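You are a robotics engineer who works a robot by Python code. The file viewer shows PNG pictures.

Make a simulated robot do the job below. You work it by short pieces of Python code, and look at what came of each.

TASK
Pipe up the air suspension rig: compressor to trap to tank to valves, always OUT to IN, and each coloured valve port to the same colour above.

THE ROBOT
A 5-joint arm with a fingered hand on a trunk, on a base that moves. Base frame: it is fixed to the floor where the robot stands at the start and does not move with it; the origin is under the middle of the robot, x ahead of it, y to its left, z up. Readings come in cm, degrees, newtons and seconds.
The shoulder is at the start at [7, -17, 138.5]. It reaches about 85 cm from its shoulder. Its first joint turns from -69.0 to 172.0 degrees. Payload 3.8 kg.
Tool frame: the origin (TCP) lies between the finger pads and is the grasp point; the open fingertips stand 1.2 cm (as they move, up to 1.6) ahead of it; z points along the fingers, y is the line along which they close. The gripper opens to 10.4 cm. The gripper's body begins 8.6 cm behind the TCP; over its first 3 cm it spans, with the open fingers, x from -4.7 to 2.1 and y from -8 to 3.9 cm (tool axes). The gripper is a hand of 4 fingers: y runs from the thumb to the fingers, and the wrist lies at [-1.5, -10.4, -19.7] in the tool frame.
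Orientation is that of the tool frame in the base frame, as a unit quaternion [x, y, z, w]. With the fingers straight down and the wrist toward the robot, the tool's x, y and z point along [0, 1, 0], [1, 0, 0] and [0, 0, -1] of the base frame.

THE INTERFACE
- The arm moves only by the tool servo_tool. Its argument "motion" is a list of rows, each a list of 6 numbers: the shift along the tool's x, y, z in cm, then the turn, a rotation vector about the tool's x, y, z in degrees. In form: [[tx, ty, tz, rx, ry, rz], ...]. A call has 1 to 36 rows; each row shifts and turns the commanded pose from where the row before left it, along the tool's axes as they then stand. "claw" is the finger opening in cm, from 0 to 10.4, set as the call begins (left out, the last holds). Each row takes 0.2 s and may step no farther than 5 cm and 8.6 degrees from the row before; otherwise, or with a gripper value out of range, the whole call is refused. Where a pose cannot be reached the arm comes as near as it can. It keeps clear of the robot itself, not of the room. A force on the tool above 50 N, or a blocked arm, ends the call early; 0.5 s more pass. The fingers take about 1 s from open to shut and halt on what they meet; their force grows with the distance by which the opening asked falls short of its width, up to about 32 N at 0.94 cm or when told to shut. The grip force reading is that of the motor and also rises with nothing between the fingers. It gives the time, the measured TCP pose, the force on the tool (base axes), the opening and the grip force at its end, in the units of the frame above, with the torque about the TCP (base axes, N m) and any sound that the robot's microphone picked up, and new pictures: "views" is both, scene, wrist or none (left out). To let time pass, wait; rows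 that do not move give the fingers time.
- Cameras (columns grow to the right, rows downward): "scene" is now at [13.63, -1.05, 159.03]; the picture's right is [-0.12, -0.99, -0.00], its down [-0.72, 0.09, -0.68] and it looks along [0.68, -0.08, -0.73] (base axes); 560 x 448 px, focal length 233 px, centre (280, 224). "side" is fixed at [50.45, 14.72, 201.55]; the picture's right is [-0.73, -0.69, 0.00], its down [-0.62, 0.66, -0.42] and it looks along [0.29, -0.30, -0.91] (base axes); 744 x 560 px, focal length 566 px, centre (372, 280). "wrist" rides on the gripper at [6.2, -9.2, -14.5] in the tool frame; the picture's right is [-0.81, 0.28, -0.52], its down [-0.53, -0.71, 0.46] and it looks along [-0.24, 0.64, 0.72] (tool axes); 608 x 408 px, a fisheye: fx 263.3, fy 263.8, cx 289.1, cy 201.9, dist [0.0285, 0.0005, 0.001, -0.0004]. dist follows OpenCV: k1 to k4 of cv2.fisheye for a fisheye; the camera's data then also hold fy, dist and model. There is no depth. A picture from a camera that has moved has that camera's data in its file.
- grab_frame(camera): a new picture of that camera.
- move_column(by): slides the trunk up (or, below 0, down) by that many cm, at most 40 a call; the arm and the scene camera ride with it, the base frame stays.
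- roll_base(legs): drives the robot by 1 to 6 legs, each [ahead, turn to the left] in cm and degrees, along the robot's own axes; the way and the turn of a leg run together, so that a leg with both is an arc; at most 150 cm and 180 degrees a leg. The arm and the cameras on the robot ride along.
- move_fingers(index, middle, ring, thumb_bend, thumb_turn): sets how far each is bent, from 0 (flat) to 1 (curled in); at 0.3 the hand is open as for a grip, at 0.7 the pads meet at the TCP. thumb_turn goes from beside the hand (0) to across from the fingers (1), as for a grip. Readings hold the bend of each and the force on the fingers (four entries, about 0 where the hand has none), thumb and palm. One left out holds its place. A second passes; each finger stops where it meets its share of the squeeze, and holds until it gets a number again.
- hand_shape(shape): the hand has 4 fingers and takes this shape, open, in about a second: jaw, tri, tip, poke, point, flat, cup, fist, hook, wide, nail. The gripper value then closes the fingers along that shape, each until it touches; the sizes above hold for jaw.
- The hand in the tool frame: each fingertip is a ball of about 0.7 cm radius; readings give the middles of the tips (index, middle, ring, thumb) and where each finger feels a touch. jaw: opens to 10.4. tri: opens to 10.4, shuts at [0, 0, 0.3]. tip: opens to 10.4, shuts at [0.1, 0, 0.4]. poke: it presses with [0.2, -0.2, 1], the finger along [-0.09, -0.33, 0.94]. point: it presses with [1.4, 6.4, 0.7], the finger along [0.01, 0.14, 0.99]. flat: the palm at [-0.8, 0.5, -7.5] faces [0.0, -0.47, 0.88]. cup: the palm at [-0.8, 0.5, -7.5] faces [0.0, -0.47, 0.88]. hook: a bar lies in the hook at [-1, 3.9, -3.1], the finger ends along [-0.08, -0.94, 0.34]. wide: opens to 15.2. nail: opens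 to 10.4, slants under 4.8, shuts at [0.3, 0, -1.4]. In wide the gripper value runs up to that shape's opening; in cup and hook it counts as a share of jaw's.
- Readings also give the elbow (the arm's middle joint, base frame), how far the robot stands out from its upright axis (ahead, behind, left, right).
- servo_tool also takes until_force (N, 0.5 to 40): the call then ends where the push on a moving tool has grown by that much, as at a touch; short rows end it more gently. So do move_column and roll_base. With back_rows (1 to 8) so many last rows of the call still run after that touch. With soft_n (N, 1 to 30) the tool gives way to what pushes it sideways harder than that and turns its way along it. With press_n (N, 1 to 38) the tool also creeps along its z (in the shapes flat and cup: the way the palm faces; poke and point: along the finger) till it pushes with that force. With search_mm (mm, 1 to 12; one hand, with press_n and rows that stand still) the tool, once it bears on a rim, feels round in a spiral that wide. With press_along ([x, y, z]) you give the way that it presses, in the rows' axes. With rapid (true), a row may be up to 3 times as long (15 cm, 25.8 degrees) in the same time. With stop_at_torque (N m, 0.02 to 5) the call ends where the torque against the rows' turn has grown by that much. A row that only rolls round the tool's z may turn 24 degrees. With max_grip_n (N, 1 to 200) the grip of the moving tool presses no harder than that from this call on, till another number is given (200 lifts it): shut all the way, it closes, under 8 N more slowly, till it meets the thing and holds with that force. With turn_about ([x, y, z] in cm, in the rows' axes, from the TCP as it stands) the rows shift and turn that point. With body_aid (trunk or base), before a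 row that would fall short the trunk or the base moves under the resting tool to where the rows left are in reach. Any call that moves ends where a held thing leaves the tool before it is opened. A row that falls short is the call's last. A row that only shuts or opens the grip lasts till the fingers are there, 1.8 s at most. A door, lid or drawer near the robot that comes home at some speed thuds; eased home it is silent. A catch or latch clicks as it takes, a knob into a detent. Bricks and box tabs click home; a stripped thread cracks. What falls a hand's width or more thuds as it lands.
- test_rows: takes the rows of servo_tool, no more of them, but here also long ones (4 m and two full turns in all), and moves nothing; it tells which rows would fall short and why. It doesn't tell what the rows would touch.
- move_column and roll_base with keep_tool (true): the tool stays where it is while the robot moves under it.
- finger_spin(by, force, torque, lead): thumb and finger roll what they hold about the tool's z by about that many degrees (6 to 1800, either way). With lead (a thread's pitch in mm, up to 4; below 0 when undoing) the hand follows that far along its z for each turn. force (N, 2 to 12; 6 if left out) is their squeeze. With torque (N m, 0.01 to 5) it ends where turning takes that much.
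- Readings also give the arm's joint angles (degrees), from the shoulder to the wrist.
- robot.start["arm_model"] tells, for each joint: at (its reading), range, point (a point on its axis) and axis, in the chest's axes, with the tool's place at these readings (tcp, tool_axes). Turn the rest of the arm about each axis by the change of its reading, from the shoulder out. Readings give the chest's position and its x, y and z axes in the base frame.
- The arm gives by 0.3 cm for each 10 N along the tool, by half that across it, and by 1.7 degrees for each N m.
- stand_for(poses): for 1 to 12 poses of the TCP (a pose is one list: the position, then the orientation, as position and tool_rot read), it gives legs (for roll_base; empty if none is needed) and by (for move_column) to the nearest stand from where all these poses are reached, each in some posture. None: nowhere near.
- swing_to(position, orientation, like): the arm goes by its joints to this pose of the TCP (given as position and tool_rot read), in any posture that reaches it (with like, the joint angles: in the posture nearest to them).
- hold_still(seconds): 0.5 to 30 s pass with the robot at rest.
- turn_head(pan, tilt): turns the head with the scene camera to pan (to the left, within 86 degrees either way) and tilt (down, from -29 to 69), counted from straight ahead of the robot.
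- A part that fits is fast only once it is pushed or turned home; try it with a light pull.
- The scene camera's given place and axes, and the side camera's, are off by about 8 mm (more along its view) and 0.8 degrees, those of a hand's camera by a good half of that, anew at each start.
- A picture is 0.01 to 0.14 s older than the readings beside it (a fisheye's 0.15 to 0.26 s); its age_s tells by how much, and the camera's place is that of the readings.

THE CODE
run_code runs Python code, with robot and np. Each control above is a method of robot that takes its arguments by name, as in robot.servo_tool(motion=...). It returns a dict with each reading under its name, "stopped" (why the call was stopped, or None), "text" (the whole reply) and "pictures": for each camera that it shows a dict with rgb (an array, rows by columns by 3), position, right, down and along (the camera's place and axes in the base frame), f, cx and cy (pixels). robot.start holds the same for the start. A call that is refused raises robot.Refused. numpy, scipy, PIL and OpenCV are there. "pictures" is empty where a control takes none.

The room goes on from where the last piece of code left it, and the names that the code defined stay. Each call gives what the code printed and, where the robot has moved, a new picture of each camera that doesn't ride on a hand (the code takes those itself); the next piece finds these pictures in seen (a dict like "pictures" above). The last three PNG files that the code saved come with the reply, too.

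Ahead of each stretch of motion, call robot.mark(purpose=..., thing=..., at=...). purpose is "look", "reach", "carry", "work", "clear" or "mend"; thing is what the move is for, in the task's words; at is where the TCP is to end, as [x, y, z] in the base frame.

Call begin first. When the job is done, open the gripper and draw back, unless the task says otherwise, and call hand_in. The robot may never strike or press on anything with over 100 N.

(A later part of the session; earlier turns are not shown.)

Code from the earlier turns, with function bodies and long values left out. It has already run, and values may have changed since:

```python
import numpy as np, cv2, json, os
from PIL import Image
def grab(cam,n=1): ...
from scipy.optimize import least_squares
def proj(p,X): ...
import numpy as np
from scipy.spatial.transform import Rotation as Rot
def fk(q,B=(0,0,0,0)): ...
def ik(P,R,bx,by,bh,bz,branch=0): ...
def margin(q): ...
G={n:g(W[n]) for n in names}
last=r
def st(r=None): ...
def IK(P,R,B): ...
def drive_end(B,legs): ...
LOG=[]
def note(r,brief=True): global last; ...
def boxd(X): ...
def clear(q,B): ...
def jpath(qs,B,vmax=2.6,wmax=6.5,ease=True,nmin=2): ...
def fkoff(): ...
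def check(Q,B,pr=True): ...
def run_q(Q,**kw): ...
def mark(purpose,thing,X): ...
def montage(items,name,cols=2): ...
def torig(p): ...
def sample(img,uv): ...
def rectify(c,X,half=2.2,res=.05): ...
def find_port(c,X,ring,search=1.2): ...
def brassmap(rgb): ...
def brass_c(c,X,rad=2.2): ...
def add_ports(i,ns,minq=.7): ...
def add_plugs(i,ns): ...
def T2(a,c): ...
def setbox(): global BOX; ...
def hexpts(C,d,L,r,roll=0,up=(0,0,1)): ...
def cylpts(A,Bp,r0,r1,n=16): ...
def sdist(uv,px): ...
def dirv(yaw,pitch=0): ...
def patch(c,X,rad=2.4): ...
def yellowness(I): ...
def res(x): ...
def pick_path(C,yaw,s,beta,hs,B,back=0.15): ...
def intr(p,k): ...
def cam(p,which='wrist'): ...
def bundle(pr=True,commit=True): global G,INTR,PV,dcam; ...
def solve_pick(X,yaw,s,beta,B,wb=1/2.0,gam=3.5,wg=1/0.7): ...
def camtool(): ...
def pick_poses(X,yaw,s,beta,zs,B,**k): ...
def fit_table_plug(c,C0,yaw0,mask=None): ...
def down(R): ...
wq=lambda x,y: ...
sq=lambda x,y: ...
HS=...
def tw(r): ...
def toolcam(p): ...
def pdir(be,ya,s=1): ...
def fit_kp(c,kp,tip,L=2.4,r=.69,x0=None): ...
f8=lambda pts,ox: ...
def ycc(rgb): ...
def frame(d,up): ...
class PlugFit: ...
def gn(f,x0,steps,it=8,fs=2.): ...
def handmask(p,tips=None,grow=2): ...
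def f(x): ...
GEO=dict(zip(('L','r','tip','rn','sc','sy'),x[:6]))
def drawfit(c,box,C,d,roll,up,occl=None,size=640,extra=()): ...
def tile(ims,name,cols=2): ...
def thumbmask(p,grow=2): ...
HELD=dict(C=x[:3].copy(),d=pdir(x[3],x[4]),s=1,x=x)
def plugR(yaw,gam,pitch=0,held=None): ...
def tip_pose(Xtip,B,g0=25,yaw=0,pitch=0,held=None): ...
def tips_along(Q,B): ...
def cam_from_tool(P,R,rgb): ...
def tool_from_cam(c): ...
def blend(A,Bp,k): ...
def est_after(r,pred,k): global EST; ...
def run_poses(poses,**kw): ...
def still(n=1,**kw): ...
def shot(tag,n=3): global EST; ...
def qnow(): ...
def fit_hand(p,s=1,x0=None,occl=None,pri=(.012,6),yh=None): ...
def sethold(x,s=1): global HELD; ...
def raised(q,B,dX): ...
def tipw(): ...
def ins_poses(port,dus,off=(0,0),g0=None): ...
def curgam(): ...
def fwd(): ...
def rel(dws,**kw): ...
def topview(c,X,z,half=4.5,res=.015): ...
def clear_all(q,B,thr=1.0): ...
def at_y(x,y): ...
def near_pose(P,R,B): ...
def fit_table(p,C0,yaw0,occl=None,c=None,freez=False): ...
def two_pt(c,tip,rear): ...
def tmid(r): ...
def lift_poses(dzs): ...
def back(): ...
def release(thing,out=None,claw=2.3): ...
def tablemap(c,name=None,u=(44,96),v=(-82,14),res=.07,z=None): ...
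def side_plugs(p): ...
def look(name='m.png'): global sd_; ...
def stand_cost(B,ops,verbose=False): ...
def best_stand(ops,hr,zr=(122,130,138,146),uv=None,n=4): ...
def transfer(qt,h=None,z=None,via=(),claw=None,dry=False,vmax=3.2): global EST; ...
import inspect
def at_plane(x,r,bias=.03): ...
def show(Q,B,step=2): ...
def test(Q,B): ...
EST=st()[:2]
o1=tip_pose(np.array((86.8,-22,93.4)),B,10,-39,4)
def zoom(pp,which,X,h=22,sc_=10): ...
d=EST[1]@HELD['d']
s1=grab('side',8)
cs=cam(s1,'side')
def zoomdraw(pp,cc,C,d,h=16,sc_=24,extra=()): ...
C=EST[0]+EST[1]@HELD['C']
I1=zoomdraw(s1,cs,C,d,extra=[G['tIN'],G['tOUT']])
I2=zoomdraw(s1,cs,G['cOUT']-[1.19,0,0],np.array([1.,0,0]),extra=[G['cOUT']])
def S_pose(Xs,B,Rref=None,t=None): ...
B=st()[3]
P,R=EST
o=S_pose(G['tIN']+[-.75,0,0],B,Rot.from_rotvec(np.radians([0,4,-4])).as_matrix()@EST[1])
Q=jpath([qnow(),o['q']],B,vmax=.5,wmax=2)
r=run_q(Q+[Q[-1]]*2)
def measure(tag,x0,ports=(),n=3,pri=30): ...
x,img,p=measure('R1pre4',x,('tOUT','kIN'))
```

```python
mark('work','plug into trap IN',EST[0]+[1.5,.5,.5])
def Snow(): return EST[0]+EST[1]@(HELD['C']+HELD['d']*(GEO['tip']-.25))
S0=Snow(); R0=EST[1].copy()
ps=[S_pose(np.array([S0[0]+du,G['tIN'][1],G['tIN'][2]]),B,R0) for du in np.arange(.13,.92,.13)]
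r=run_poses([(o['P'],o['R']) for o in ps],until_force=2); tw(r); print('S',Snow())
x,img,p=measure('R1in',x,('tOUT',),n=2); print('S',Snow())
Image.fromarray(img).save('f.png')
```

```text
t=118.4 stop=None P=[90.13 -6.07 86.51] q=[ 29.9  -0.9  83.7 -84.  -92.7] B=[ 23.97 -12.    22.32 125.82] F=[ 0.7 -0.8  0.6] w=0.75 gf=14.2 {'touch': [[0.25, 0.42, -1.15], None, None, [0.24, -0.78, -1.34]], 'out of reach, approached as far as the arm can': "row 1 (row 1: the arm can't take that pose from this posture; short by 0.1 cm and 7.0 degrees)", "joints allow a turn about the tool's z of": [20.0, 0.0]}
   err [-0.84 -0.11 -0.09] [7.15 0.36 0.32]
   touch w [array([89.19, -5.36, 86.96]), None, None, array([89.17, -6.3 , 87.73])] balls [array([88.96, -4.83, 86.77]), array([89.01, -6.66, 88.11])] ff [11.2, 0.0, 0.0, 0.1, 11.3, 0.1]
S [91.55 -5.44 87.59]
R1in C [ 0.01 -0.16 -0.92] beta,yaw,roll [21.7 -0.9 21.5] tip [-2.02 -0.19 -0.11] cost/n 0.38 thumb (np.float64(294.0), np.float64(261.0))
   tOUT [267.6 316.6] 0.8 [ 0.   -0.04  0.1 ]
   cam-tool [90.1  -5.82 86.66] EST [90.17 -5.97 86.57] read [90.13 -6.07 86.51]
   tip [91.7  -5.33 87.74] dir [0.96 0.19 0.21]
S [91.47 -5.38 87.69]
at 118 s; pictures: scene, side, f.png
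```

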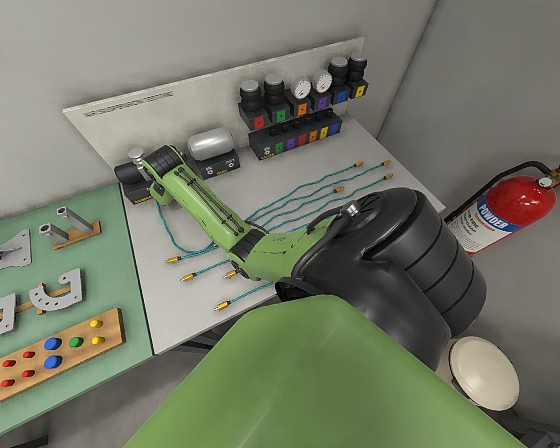

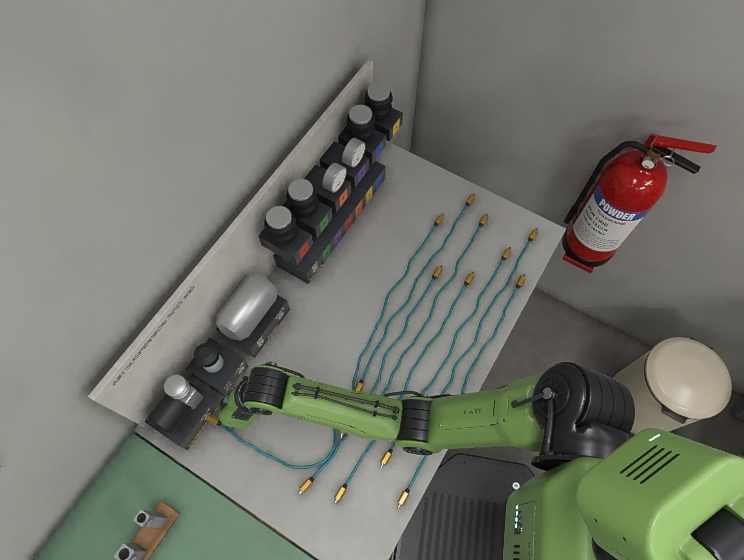

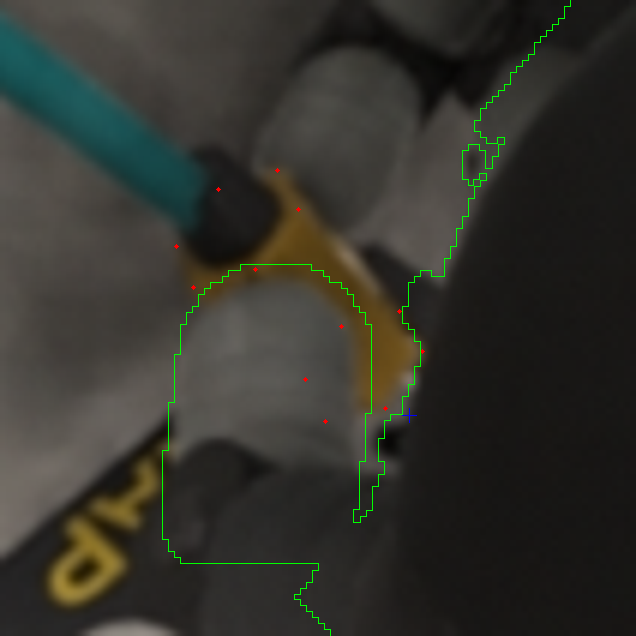

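```python
for o in ps[:3]: print(o['x'].round(2),o['q'].round(1),IK(o['P'],o['R'],B)[1:])
print(IK(EST[0],EST[1],B),IK(*st()[:2],B))
P,R=fk(st()[2],B)[:2]; print(P,st()[0],np.degrees(Rot.from_matrix(R@st()[1].T).as_rotvec()))
for a in np.arange(-9,9.1,1.5):
    Rn=Rot.from_rotvec(np.radians([a,0,0])).as_matrix()@R0; q,r_,ok=IK(EST[0],Rn,B); print(a,q.round(1),round(r_,3),ok)
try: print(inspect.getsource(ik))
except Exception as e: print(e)
```

```text
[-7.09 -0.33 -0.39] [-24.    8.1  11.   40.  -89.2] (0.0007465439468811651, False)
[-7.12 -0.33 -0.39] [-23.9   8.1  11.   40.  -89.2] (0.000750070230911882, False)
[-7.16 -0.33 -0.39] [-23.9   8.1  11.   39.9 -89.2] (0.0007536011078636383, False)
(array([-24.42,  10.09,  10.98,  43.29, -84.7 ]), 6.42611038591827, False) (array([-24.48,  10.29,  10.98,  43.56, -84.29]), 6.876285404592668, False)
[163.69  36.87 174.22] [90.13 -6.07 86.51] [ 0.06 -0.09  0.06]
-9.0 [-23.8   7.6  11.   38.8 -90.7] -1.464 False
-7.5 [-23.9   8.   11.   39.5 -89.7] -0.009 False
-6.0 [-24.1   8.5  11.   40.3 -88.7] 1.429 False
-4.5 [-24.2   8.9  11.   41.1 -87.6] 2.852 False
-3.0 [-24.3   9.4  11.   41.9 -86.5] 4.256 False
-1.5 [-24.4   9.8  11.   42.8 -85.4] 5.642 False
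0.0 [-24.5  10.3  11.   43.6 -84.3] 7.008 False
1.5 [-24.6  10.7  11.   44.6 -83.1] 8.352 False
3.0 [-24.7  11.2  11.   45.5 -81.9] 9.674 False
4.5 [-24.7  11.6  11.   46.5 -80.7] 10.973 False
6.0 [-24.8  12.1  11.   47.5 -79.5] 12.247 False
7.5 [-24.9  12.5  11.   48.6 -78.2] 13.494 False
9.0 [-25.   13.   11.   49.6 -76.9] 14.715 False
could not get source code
at 118 s; pictures: none, as the robot has not moved
```

```python
import types,dis
def gnames(f,seen=None):
    out=set()
    def walk(co):
        for ins in dis.get_instructions(co):
            if ins.opname=='LOAD_GLOBAL': out.add(ins.argval)
        for c_ in co.co_consts:
            if isinstance(c_,types.CodeType): walk(c_)
    walk(f.__code__); return out
for f in (fk,ik,margin): print(f.__name__,gnames(f))
allg={}
for k,v in list(globals().items()):
    if isinstance(v,types.FunctionType):
        for n_ in gnames(v):
            if n_ in globals() and not isinstance(globals()[n_],(types.FunctionType,types.ModuleType,type)): allg.setdefault(n_,[]).append(k)
for k,v in sorted(allg.items()): print(k,v[:6])
print(robot.start['arm_model'])
```

```text
fk {'FA', 'Rz', 'RT0', 'WT', 'EL', 'np', 'float', 'Ry', 'S0', 'Rx'}
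ik {'L1', 'L2', 'Rz', 'FA', 'RT0', 'WT', 'EL', 'np', 'float', 'Ry', 'S0', 'Q40', 'Rx'}
margin {'QHI', 'QLO', 'np'}
BOX ['boxd']
CT ['toolcam', 'cam_from_tool', 'tool_from_cam', 'at_y', 'at_plane']
EL ['fk', 'ik', 'elbow_z']
EST ['run_poses', 'shot', 'lift_poses', 'qnow', 'tipw', 'curgam']
FA ['fk', 'ik']
FE ['table']
G ['res', 'stand_cost', 'add_ports', 'add_plugs', 'bundle', 'ins_poses']
GEO ['show', 'fit_hand', 'drawfit', 'tip_pose', 'tips_along', 'tipw']
H ['feas']
HELD ['show', 'plugR', 'tip_pose', 'tips_along', 'tipw', 'curgam']
HP ['fit_table', 'two_pt', 'side_plugs']
HS ['clear', 'clear_all']
INTR ['cam', 'bundle']
IPRI ['bundle']
JI ['st']
L1 ['ik']
L2 ['ik']
LOG ['note']
OBS ['add_ports', 'add_plugs', 'bundle']
PC ['solve_pick', 'solve_gam', 'raised', 'near_pose']
PSI ['st']
PV ['bundle']
PVS ['bundle']
Q40 ['ik']
QHI ['margin', 'f']
QLO ['margin', 'f']
R0 ['fk_chest']
RB ['pick_path']
RG ['b', 'g', 'st']
RT0 ['fk', 'ik']
S0 ['fk', 'ik']
SHOTS ['shot', 'add_ports', 'add_plugs', 'bundle', 'camtool']
TIP ['fit_kp']
TIPOBS ['bundle']
U ['feas']
UF ['setbox']
UOBS ['bundle']
V ['feas']
VIEWS ['add_ports', 'add_plugs', 'bundle']
WPRI ['bundle']
WT ['fk', 'ik']
YH ['fit_hand']
Z ['feas']
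ZOBS ['bundle']
ZT ['rng', 'feas', 'stand_cost', 'setbox', 'pick_path', 'fit_table_plug']
at ['fk_chest']
data ['res']
dcam ['cam', 'bundle']
erf ['res', 'fit_table_plug']
hs ['table']
ja ['fk_chest']
jp ['fk_chest']
last ['st', 'measure']
names ['bundle']
ports ['bundle']
pt ['res']
robot ['grab', 'run_poses', 'mark', 'still', 'rel', 'transfer']
sceneC ['T2']
sd_ ['look']
sideC ['T2']
tcp0 ['fk_chest']
us ['table']
vs ['table']
ym ['res']
zs ['sols']
{'at': [-23.08, 1.05, 0.0, 143.26, 0.0, -83.17, 0.89], 'range': [[-66.0, 170.0], [-23.0, 147.0], [0.0, 0.0], [2.0, 144.0], [0.0, 0.0], [-115.0, 115.0], [-172.0, 172.0]], 'point': [[7.0, -10.02, 0.01], [7.0, -16.94, 0.01], [3.01, -17.13, -9.36], [-3.58, -17.56, -32.38], [5.75, -17.46, -30.39], [22.41, -17.18, -20.7], [25.72, -17.23, -25.09]], 'axis': [[0.0, -1.0, 0.0001], [-0.9199, 0.0001, 0.3921], [0.0, 0.0, 0.0], [0.0072, -0.9998, 0.0169], [0.0, 0.0, 0.0], [0.0072, -0.9998, 0.0169], [0.6019, -0.0092, -0.7985]], 'slides': [False, False, False, False, False, False, False], 'tcp': [32.87, -15.89, -40.44], 'tool_axes': [[0.0052, 1.0, -0.0076], [1.0, -0.0052, 0.0002], [0.0001, -0.0076, -1.0]]}
at 118 s; pictures: none, as the robot has not moved
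```

```python
Bo=[st(r_)[3] for r_ in LOG if r_['time_s']==107.8][0]
def _f(z):
    global S0
    S0=np.array(z); return fk(o1['q'],Bo)[0]-o1['P']
so=least_squares(_f,[7,-17,0.]); S0=so.x.copy(); print('S0',S0,so.fun)
E_=np.array([fk(st(r_)[2],st(r_)[3])[0]-st(r_)[0] for r_ in LOG[-40:]]); print(E_.mean(0),E_.std(0))
R0=np.array(robot.start['arm_model']['tool_axes']).T
# bind the kinematics to a private copy of the constants
def _priv(f):
    gl={k:(np.array(v).copy() if isinstance(v,np.ndarray) else v) for k,v in globals().items() if k in gnames(f) or k in ('np','__builtins__')}
    return types.FunctionType(f.__code__,gl,f.__name__,f.__defaults__,f.__closure__)
fk=_priv(fk); ik=_priv(ik); margin=_priv(margin)
print(IK(EST[0],EST[1],B),st()[2])
print(sorted(k for k in allg))
```

```text
S0 [  7.   -16.97   0.  ] [-0. -0.  0.]
[-0.01 -0.03 -0.02] [0.12 0.11 0.09]
(array([ 30.2 ,  -1.16,  83.09, -83.94, -92.86]), -0.673293309681924, True) [ 29.9  -0.9  83.7 -84.  -92.7]
['BOX', 'CT', 'EL', 'EST', 'FA', 'FE', 'G', 'GEO', 'H', 'HELD', 'HP', 'HS', 'INTR', 'IPRI', 'JI', 'L1', 'L2', 'LOG', 'OBS', 'PC', 'PSI', 'PV', 'PVS', 'Q40', 'QHI', 'QLO', 'R0', 'RB', 'RG', 'RT0', 'S0', 'SHOTS', 'TIP', 'TIPOBS', 'U', 'UF', 'UOBS', 'V', 'VIEWS', 'WPRI', 'WT', 'YH', 'Z', 'ZOBS', 'ZT', 'at', 'data', 'dcam', 'erf', 'hs', 'ja', 'jp', 'last', 'names', 'ports', 'pt', 'robot', 'sceneC', 'sd_', 'sideC', 'tcp0', 'us', 'vs', 'ym', 'zs']
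at 118 s; pictures: none, as the robot has not moved
```

```python
def portfix(p,pn,minq=.6,sig=.1):
    global EST
    c=cam_from_tool(*EST,p['rgb']); ob=[]
    for n_ in pn:
        uv,ql,d=find_port(c,G[n_],n_[0] not in 'lu'); print('   port',n_,uv.round(1),round(ql,2),d)
        if ql>minq and np.linalg.norm(d)<.5: ob.append((n_,uv))
    if not ob: return
    def f(dl): return np.r_[dl/sig,np.concatenate([(proj(c,G[n_]-dl)-uv)/.5 for n_,uv in ob])]
    dl=least_squares(f,np.zeros(3)).x; EST=(EST[0]+dl,EST[1]); print('   portfix',dl)
def measure(tag,x0,pn=(),n=3,pri=30,yh=None):
    p=shot(tag,n); t=tmid(last)
    x,img=fit_hand(p,HELD['s'],x0,pri=(.012,pri),yh=yh if yh is not None else (t[1]+.03) if t is not None else -.08)
    portfix(p,pn); sethold(x,HELD['s']); print('   tip',tipw(),'S',Snow(),'dir',EST[1]@HELD['d'])
    return x,img,p
x,img,p=measure('R1in2',x,('tOUT','kIN'),yh=-.13)
Sa=Snow(); Ra=EST[1].copy()
ps=[S_pose(np.array([Sa[0]+du,G['tIN'][1],G['tIN'][2]]),B,Ra) for du in np.arange(.1,.95,.12)]
print([o['x'].round(1) for o in ps[::3]]); assert all(np.linalg.norm(o['x'])<2.5 for o in ps)
r=run_poses([(o['P'],o['R']) for o in ps],until_force=2); tw(r); print('S',Snow())
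x,img,p=measure('R1in3',x,('tOUT','kIN'),n=2)
Image.fromarray(img).save('f.png')
```

```text
R1in2 C [ 0.01 -0.16 -0.92] beta,yaw,roll [21.7 -0.9 21.5] tip [-2.02 -0.19 -0.11] cost/n 0.39 thumb (np.float64(294.0), np.float64(261.0))
   port tOUT [267.6 316.6] 0.81 [ 0.   -0.14  0.09]
   port kIN [185.3 382.5] 0.83 [ 0.   -0.15  0.17]
   portfix [-0.01  0.14 -0.12]
   tip [91.67 -5.14 87.66] S [91.43 -5.19 87.6 ] dir [0.96 0.19 0.21]
[array([0.5, 0. , 0. ]), array([0.3, 0. , 0. ]), array([0.1, 0. , 0. ])]
t=120.6 stop=stopped in row 8: the force on the tool changed by as much as was asked; the commanded pose now lies on the row's line, as far along as the tool got P=[90.69 -5.9  86.49] q=[ 30.9  -0.7  81.8 -83.3 -92.8] B=[ 23.99 -11.98  22.33 125.82] F=[ 0.2  0.8 -1. ] w=0.75 gf=17.5 {'touch': [[0.07, 0.48, -1.06], None, None, [0.32, -0.8, -1.28]], "joints allow a turn about the tool's z of": [20.0, -10.0], 'stopped in row 8': "the force on the tool changed by as much as was asked; the commanded pose now lies on the row's line, as far along as the tool got"}
   err [-0.39 -0.08  0.01] [ 0.02 -0.08  0.07]
   touch w [array([89.95, -5.11, 86.93]), None, None, array([89.71, -6.2 , 87.64])] balls [array([89.56, -4.65, 86.61]), array([89.57, -6.49, 88.09])] ff [15.0, 0.0, 0.1, 0.0, 13.7, 0.0]
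S [91.98 -5.31 87.61]
R1in3 C [ 0.06 -0.15 -0.96] beta,yaw,roll [24.3  0.5 27.1] tip [-1.93 -0.13 -0.05] cost/n 0.32 thumb (np.float64(294.0), np.float64(261.0))
   port tOUT [262.9 311.4] 0.78 [ 0.   -0.07 -0.13]
   port kIN [178.7 378. ] 0.81 [ 0.   -0.09 -0.08]
   portfix [0.05 0.07 0.07]
   tip [92.26 -5.13 87.65] S [92.02 -5.18 87.61] dir [0.97 0.19 0.16]
at 121 s; pictures: scene, side, f.png
```

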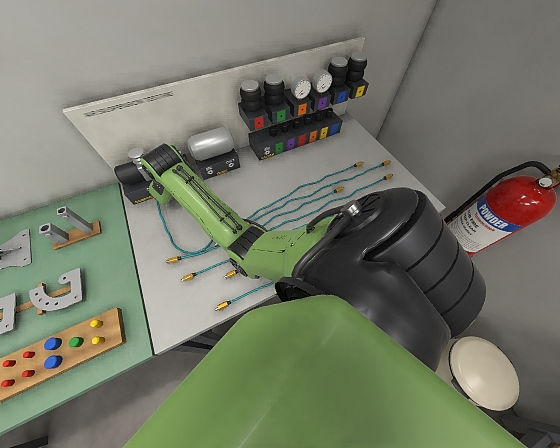

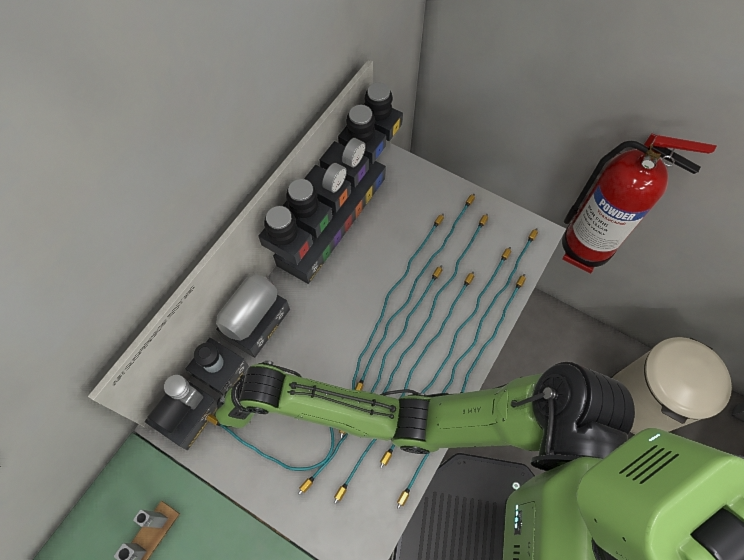

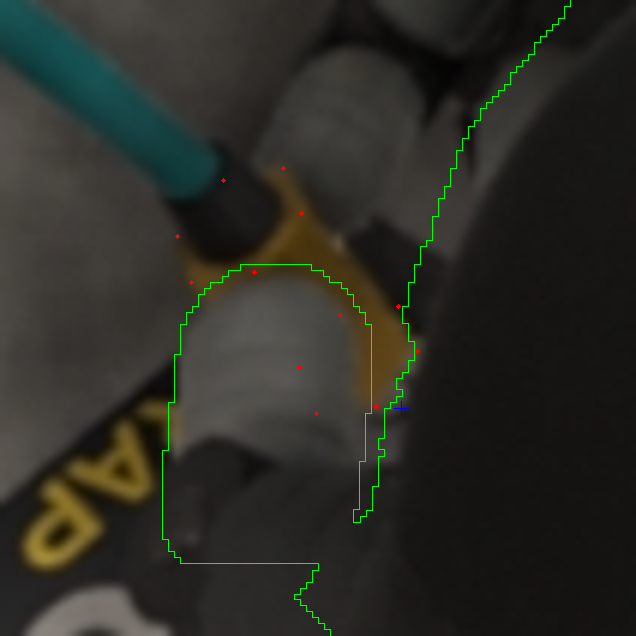

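```python
hT=dict(C=np.array([.09,-.15,-.9]),d=pdir(43,0,-1),s=-1)
oT=tip_pose(G['tIN']+[.2,0,0],B,32,held=hT); print(oT['gam'],oT['P']-EST[0],np.degrees(Rot.from_matrix(oT['R']@EST[1].T).as_rotvec()),clear_all(oT['q'],B,.8))
from scipy.spatial.transform import Slerp
def lerp_poses(Pa,Ra,Pb,Rb,n):
    sl=Slerp([0,1],Rot.from_matrix([Ra,Rb])); return [(Pa+(Pb-Pa)*t,sl(t).as_matrix()) for t in np.arange(1,n+1)/n]
ps=[EST]*2+lerp_poses(*EST,oT['P'],oT['R'],7)
r=run_poses(ps,press_n=3,press_along=fwd()); tw(r)
x,img,p=measure('R1in4',[.08,-.15,-.9,40,0,27],('tOUT','kIN'),n=2)
Image.fromarray(img).save('f.png')
```

```text
28.788037693575788 [0.03 0.38 0.41] [ 3.74 -6.19 -0.89] [(1, 0, 0.8), (2, 0, 0.71), (7, 3, 0.77)]
t=122.9 stop=None P=[90.88 -5.4  86.77] q=[ 27.   -1.1  86.5 -77.  -91.5] B=[ 24.11 -12.    22.33 125.83] F=[-5.   2.  -6.5] w=0.65 gf=32.3 {'touch': [[-0.02, 0.62, -0.92], None, None, [0.3, -0.68, -1.17]], "joints allow a turn about the tool's z of": [20.0, -10.0]}
   err [ 0.08 -0.02 -0.23] [-0.07  0.19 -0.26]
   touch w [array([90.27, -4.53, 87.07]), None, None, array([89.86, -5.68, 87.67])] balls [array([89.73, -4.09, 86.84]), array([89.57, -6.05, 88.03])] ff [29.9, 0.0, 0.0, 0.0, 25.3, 0.1]
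R1in4 C [ 0.11 -0.04 -0.79] beta,yaw,roll [37.8 -3.  31.3] tip [-1.62 -0.15  0.55] cost/n 0.26 thumb (np.float64(293.0), np.float64(260.0))
   port tOUT [257.2 313.6] 0.79 [ 0.   -0.03 -0.11]
   port kIN [177.7 385.1] 0.83 [ 0.   -0.05 -0.07]
   portfix [0.05 0.03 0.06]
   tip [92.49 -5.13 87.56] S [92.24 -5.13 87.53] dir [ 0.99 -0.01  0.1 ]
at 123 s; pictures: scene, side, f.png
```

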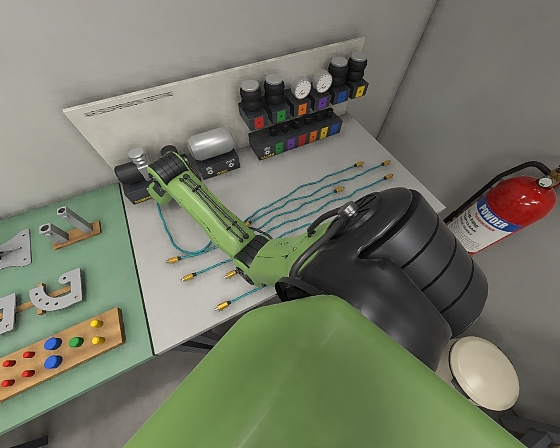

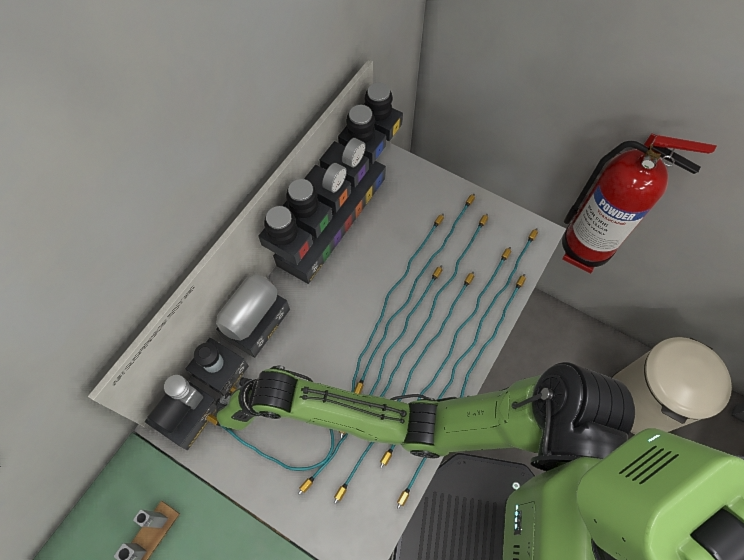

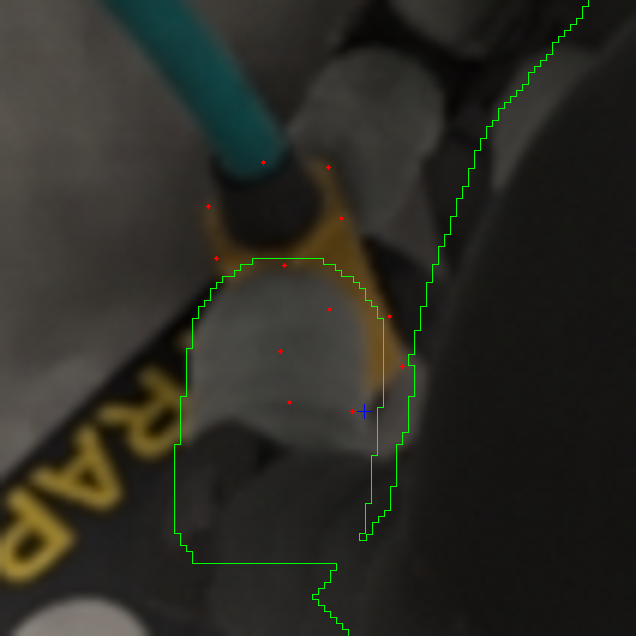

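```python
r=rel([[0,.025,-.07]]*2+[[0,0,0]]*4,press_n=10,press_along=fwd()); tw(r)
x,img,p=measure('R1in5',x,('tOUT','kIN'),n=2)
Image.fromarray(img).save('f.png')
```

```text
t=124.5 stop=None P=[91.07 -5.35 86.88] q=[ 27.3  -1.1  85.6 -76.3 -91.6] B=[ 23.92 -11.96  22.31 125.95] F=[-8.9  1.1 -4.6] w=0.65 gf=31.9 {'mean force': [-8.07, -0.35, -4.49], 'touch': [[0.06, 0.55, -1.03], None, None, [0.35, -0.71, -1.13]], "joints allow a turn about the tool's z of": [20.0, -10.0]}
   touch w [array([90.33, -4.53, 87.24]), None, None, array([90.04, -5.69, 87.74])] balls [array([89.91, -4.12, 87.1 ]), array([89.64, -6.1 , 88.1 ])] ff [28.4, 0.0, 0.1, 0.1, 26.6, 0.1]
R1in5 C [ 0.21 -0.08 -0.83] beta,yaw,roll [38.3 -6.5 32.7] tip [-1.5  -0.32  0.52] cost/n 0.21 thumb (np.float64(291.0), np.float64(258.0))
   port tOUT [254.8 314.2] 0.79 [ 0.   -0.12 -0.05]
   port kIN [174.7 386.1] 0.82 [ 0.   -0.15 -0.01]
   portfix [0.05 0.12 0.  ]
   tip [92.53 -5.18 87.59] S [92.28 -5.16 87.56] dir [ 0.99 -0.06  0.13]
at 125 s; pictures: scene, side, f.png
```

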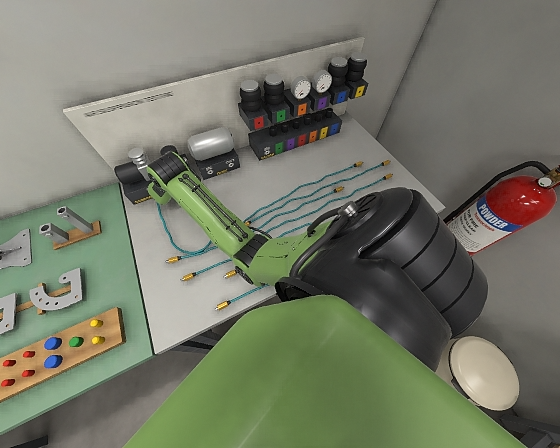

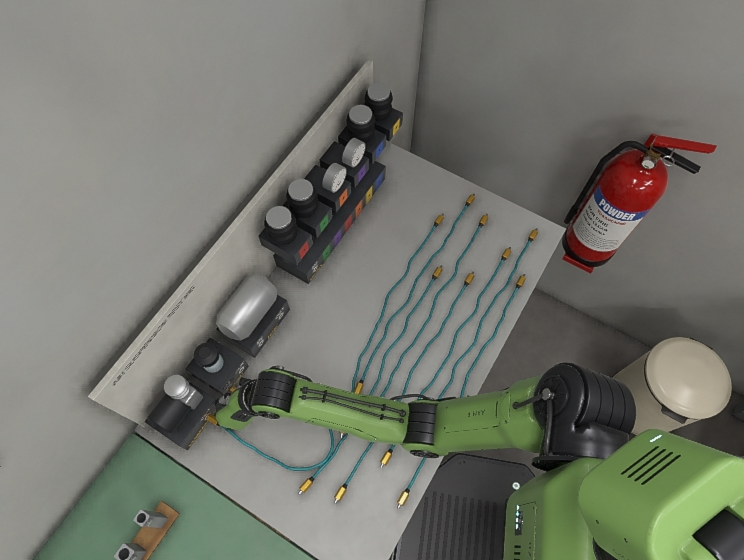

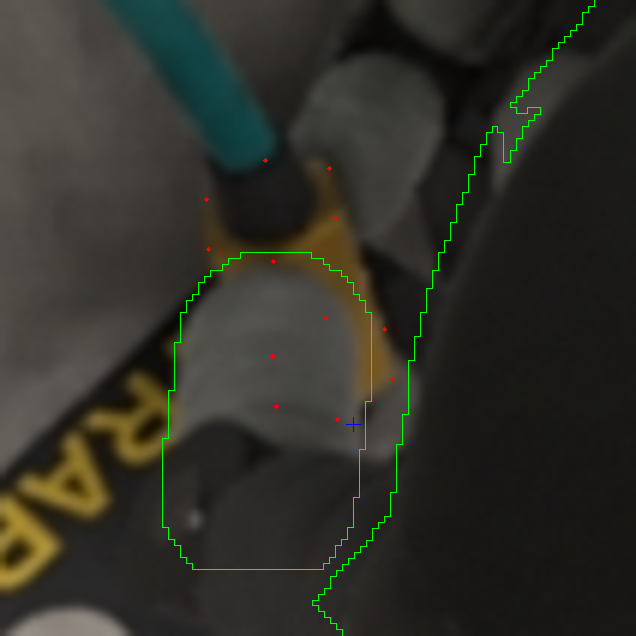

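```python
def square(frac=1.,t=1.85,shift=(0,0,0)):
    """pose that turns the held plug about a point on its nipple till it lies along the port's axis"""
    B=st()[3]; P,R=EST; T=HELD['C']+HELD['d']*t; X=P+R@T+np.array(shift); d=R@HELD['d']
    ax=np.cross(d,[1,0,0]); Rn=Rot.from_rotvec(ax/np.linalg.norm(ax)*np.arccos(d[0])*frac).as_matrix()@R
    def mk(a):
        R2=Rot.from_rotvec(Rn@HELD['d']*np.radians(a)).as_matrix()@Rn; return X-R2@T,R2
    a=least_squares(lambda a:[IK(*mk(a[0]),B)[1],a[0]*.01],[0.]).x[0]; P2,R2=mk(a); q=IK(P2,R2,B)[0]
    print('   square: roll',round(a,1),'dP',P2-P,'rot',np.degrees(Rot.from_matrix(R2@R.T).as_rotvec()).round(1),clear_all(q,B,.9)); return P2,R2
P2,R2=square(.85)
r=run_poses(lerp_poses(*EST,P2,R2,4)+[(P2,R2)]*3,press_n=10,press_along=fwd()); tw(r)
x,img,p=measure('R1in6',x,('tOUT','kIN'),n=2)
Image.fromarray(img).save('f.png')
```

```text
square: roll -4.4 dP [-0.06 -0.1   0.13] rot [-4.4  6.3  2.7] [(1, 0, 0.73), (2, 0, 0.64), (7, 3, 0.43), (8, 5, 0.76)]
t=126.2 stop=None P=[91.07 -5.47 87.12] q=[ 32.5  -1.   80.1 -83.7 -94.5] B=[ 23.82 -12.03  22.31 125.77] F=[-9.5 -1.8 -2. ] w=0.65 gf=32.0 {'mean force': [-8.82, -3.38, -2.48], 'touch': [[0.1, 0.6, -0.99], None, None, [0.28, -0.68, -1.13]], "joints allow a turn about the tool's z of": [0.0, -10.0]}
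   err [ 0.05 -0.16  0.12] [-0.11  0.02  0.22]
   touch w [array([90.31, -4.64, 87.42]), None, None, array([90.21, -5.72, 88.13])] balls [array([89.84, -4.29, 87.25]), array([89.82, -6.18, 88.55])] ff [28.3, 0.0, 0.0, 0.0, 28.6, 0.0]
R1in6 C [ 0.26 -0.05 -0.82] beta,yaw,roll [40.4 -5.5 29.4] tip [-1.4  -0.26  0.59] cost/n 0.21 thumb (np.float64(291.0), np.float64(258.0))
   port tOUT [247.8 306.6] 0.76 [ 0.   -0.12 -0.2 ]
   port kIN [161.4 370.4] 0.8 [ 0.   -0.19 -0.12]
   portfix [0.11 0.12 0.06]
   tip [92.64 -5.14 87.56] S [92.39 -5.14 87.57] dir [ 1.   -0.01 -0.02]
at 126 s; pictures: scene, side, f.png
```

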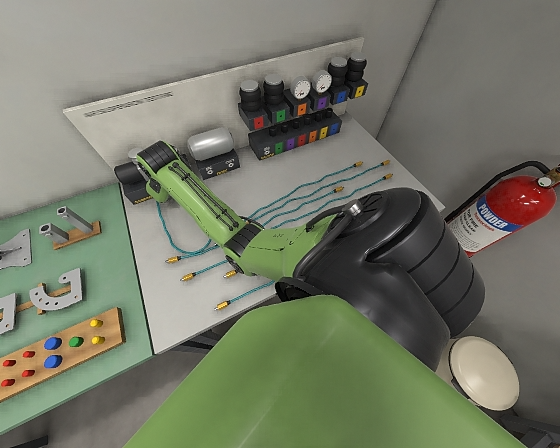

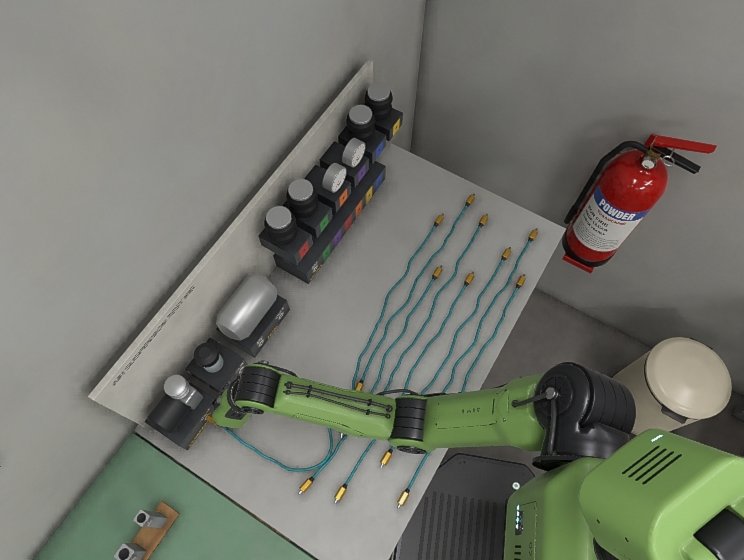

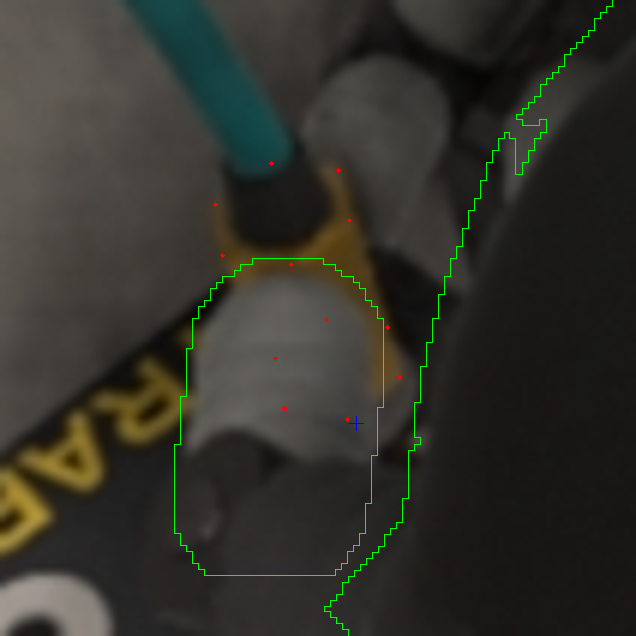

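```python
r=rel([[0,-.02,-.015]]*2+[[0,0,0]]*5,press_n=17,press_along=fwd()); tw(r)
x,img,p=measure('R1in7',x,('tOUT','kIN'),n=2)
Image.fromarray(img).save('f.png')
```

```text
t=127.2 stop=None P=[91.43 -5.44 87.13] q=[ 33.   -0.9  79.1 -83.2 -94.6] B=[ 23.79 -12.05  22.32 125.77] F=[-9.9 -3.7 -2.3] w=0.65 gf=32.2 {'touch': [[0.15, 0.62, -1.05], None, [-3.45, 1.68, -3.08], [0.31, -0.72, -1.14]], 'out of reach, approached as far as the arm can': "row 3 (row 3: the arm can't take that pose from this posture; short by 0.0 cm and 0.0 degrees)", "joints allow a turn about the tool's z of": [0.0, -10.0], 'heard': 'snap'}
   touch w [array([90.6 , -4.59, 87.43]), None, array([92.03, -1.47, 89.98]), array([90.55, -5.73, 88.15])] balls [array([90.21, -4.25, 87.26]), array([90.18, -6.14, 88.56])] ff [27.8, 0.1, 1.7, 0.0, 29.4, 0.1]
R1in7 C [ 0.29 -0.06 -0.85] beta,yaw,roll [41.1 -4.8 30.6] tip [-1.36 -0.25  0.59] cost/n 0.23 thumb (np.float64(291.0), np.float64(258.0))
   port tOUT [245.9 304.3] 0.79 [ 0.   -0.11 -0.09]
   port kIN [158.4 368.6] 0.81 [ 0.   -0.15 -0.01]
   portfix [ 0.06  0.11 -0.  ]
   tip [92.93 -5.15 87.51] S [92.68 -5.15 87.52] dir [ 1.   -0.01 -0.04]
at 127 s; pictures: scene, side, f.png
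```

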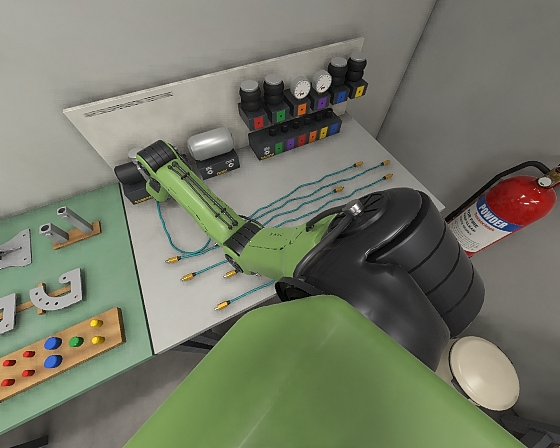

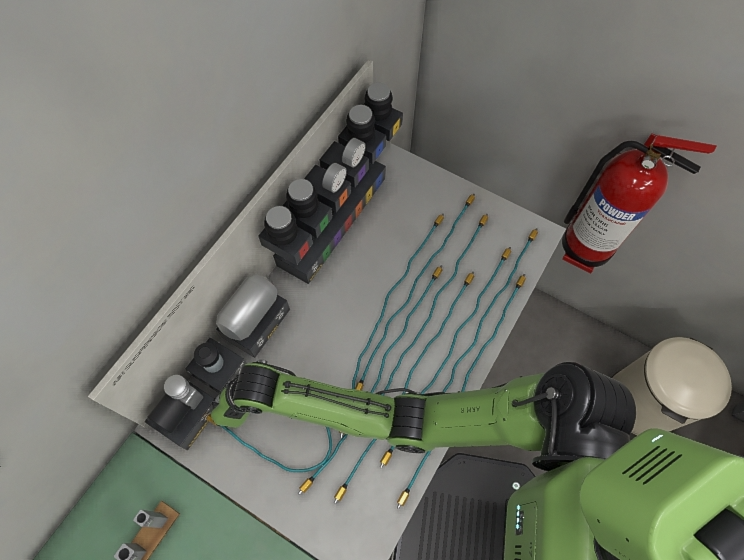

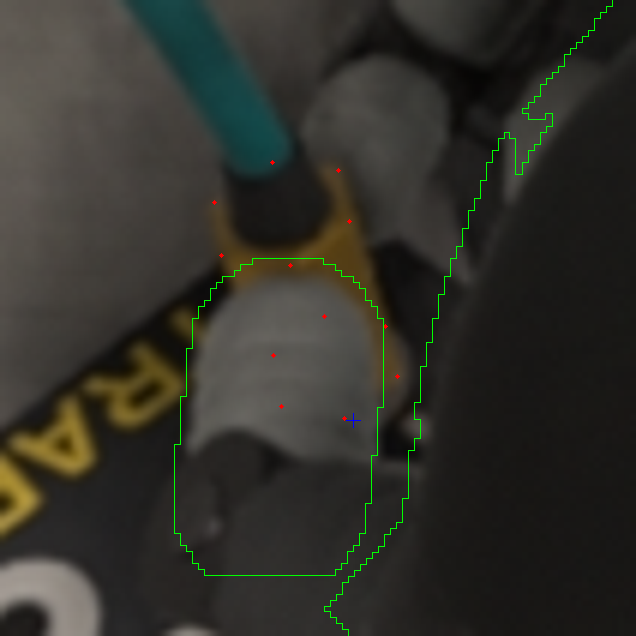

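```python
r=still(7,press_n=4,press_along=back()); tw(r)
x,img,p=measure('R1pull',x,('tOUT','kIN'),n=2)
```

```text
t=128.8 stop=None P=[91.14 -5.42 87.09] q=[ 32.2  -1.1  80.7 -83.7 -94.5] B=[ 24.06 -12.02  22.32 125.81] F=[ 3.8 -4.1 -2.3] w=0.47 gf=32.0 {'mean force': [3.56, -3.94, -2.39], 'touch': [[0.1, 0.45, -0.97], None, None, [0.07, -0.82, -1.08]], "joints allow a turn about the tool's z of": [20.0, -10.0]}
   touch w [array([90.41, -4.72, 87.46]), None, None, array([90.48, -5.73, 88.24])] balls [array([89.92, -4.23, 87.22]), array([90.06, -6.01, 88.64])] ff [25.1, 0.0, 0.0, 0.0, 27.8, 0.0]
R1pull C [ 0.18 -0.19 -0.86] beta,yaw,roll [41.4 -3.2 30.3] tip [-1.46 -0.31  0.59] cost/n 0.3 thumb (np.float64(293.0), np.float64(261.0))
   port tOUT [247.6 305.9] 0.77 [ 0.   -0.08 -0.13]
   port kIN [161.  370.4] 0.79 [ 0.   -0.16 -0.07]
   portfix [0.1  0.09 0.01]
   tip [92.8  -5.17 87.64] S [92.55 -5.17 87.65] dir [ 1.    0.01 -0.05]
at 129 s; pictures: scene, side
```

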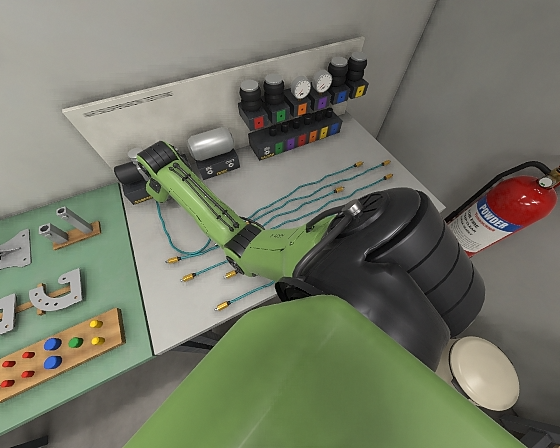

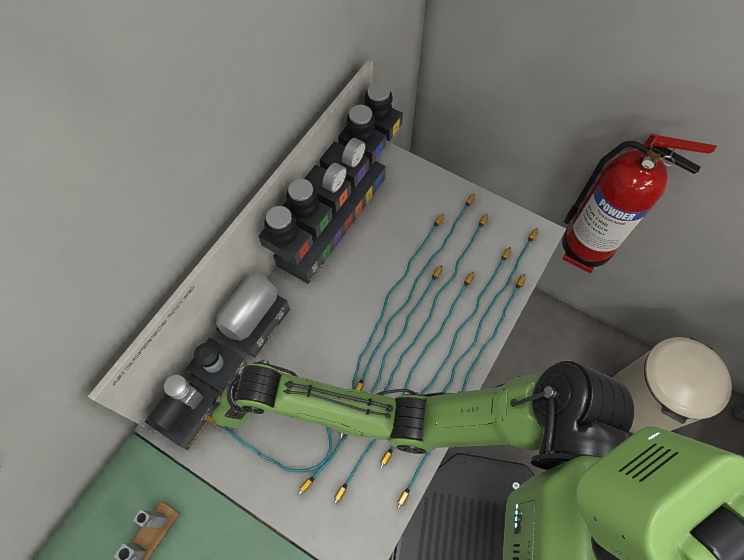

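```python
print(EST[1]@[0,0,-4.5])
r=release('plug in trap IN',out=np.array([-4.2,1.0,4.6]))
look()
```

```text
[-2.82  1.69  3.07]
t=130.7 stop=None P=[91.12 -5.42 87.16] q=[ 32.2  -1.1  80.8 -83.8 -94.4] B=[ 24.02 -11.98  22.32 125.76] F=[0.7 0.3 0. ] w=2.29 gf=0.1 {'mean force': [0.08, -0.64, -1.08], "joints allow a turn about the tool's z of": [20.0, -10.0]}
rows 7 minclear (0.56, 7, 3) at 0 margin 19.1
 tcp [[90.9, -5.1, 87.5], [90.2, -4.7, 88.1], [89.3, -4.4, 89.0], [88.5, -4.3, 89.9], [87.8, -4.2, 90.8], [87.3, -4.2, 91.4], [87.1, -4.2, 91.7]] [87.06 -4.22 91.72]
t=132.4 stop=None P=[86.77 -4.25 91.75] q=[ 29.7  -4.   95.3 -96.  -94.7] B=[ 24.   -11.98  22.32 125.76] F=[-0.   0.3 -0.6] w=2.31 gf=0.1 {"joints allow a turn about the tool's z of": [20.0, -10.0]}
   err [-0.3  -0.03  0.03] [-0.06  0.15  0.59]
[([91.49, 1.6], 1.0, 88), ([91.48, -5.49], 2.0, 88), ([75.02, -63.51], 90.0, 52), ([71.34, -72.49], 92.0, 50), ([69.75, -19.28], 101.0, 79), ([68.71, -51.26], 90.0, 56), ([68.28, 2.07], 78.0, 99), ([66.03, -69.1], 93.0, 52), ([61.87, -0.3], 90.0, 92), ([61.81, -53.65], 90.0, 62), ([57.73, -10.41], 87.0, 90), ([57.44, -63.78], 89.0, 58), ([54.34, -71.62], 87.0, 54), ([51.64, -59.22], 92.0, 59), ([51.14, -5.96], 98.0, 46)]
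at 132 s; pictures: scene, side, m.png
```

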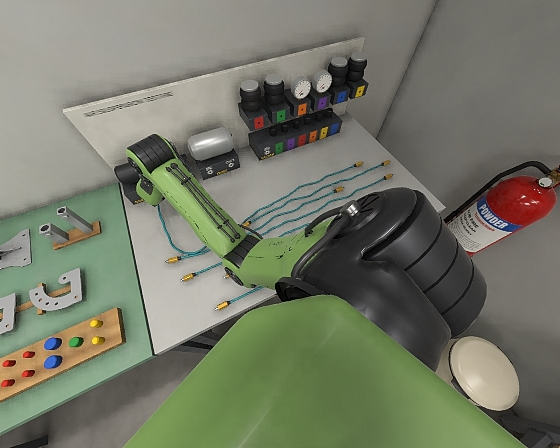

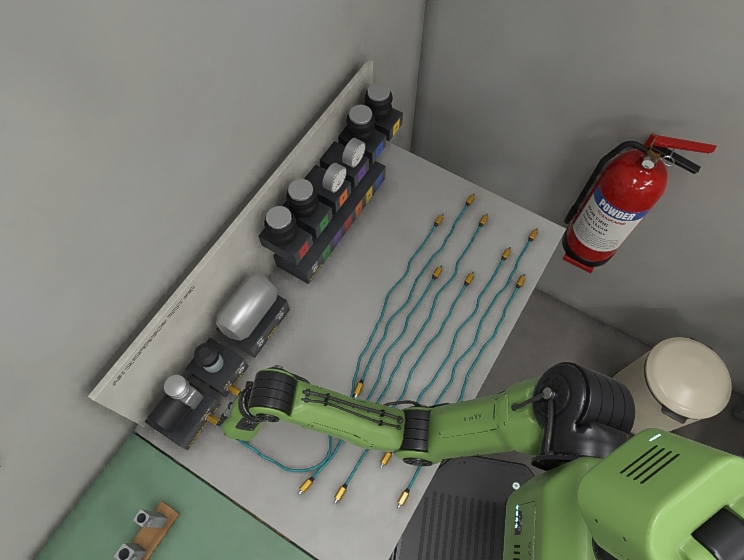

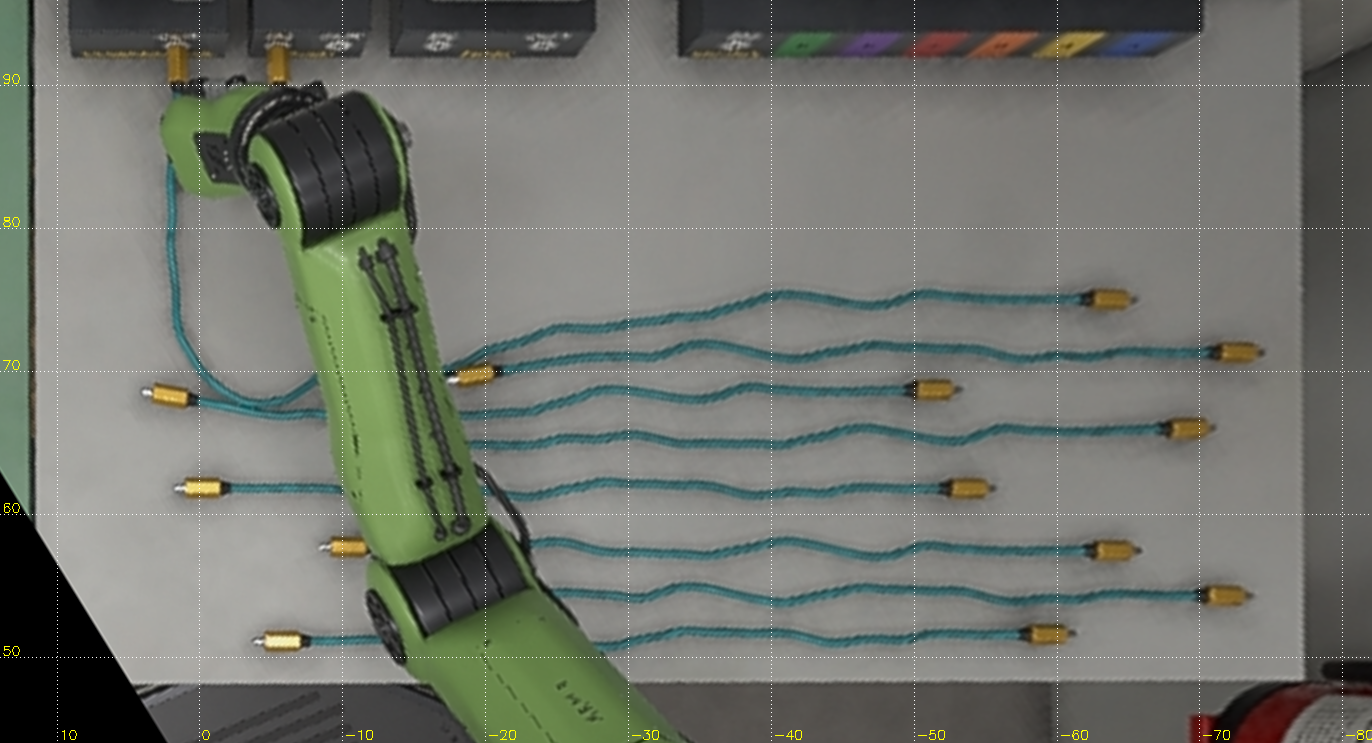

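```python
p=shot('after1',3)
Image.fromarray(p['rgb']).resize((1216,816),Image.LANCZOS).save('w.png')
s2=grab('scene',4); Image.fromarray(s2['rgb']).crop((130,170,290,320)).resize((1120,1050),Image.LANCZOS).save('s.png')
```

```text
at 132 s; pictures: w.png, s.png
```

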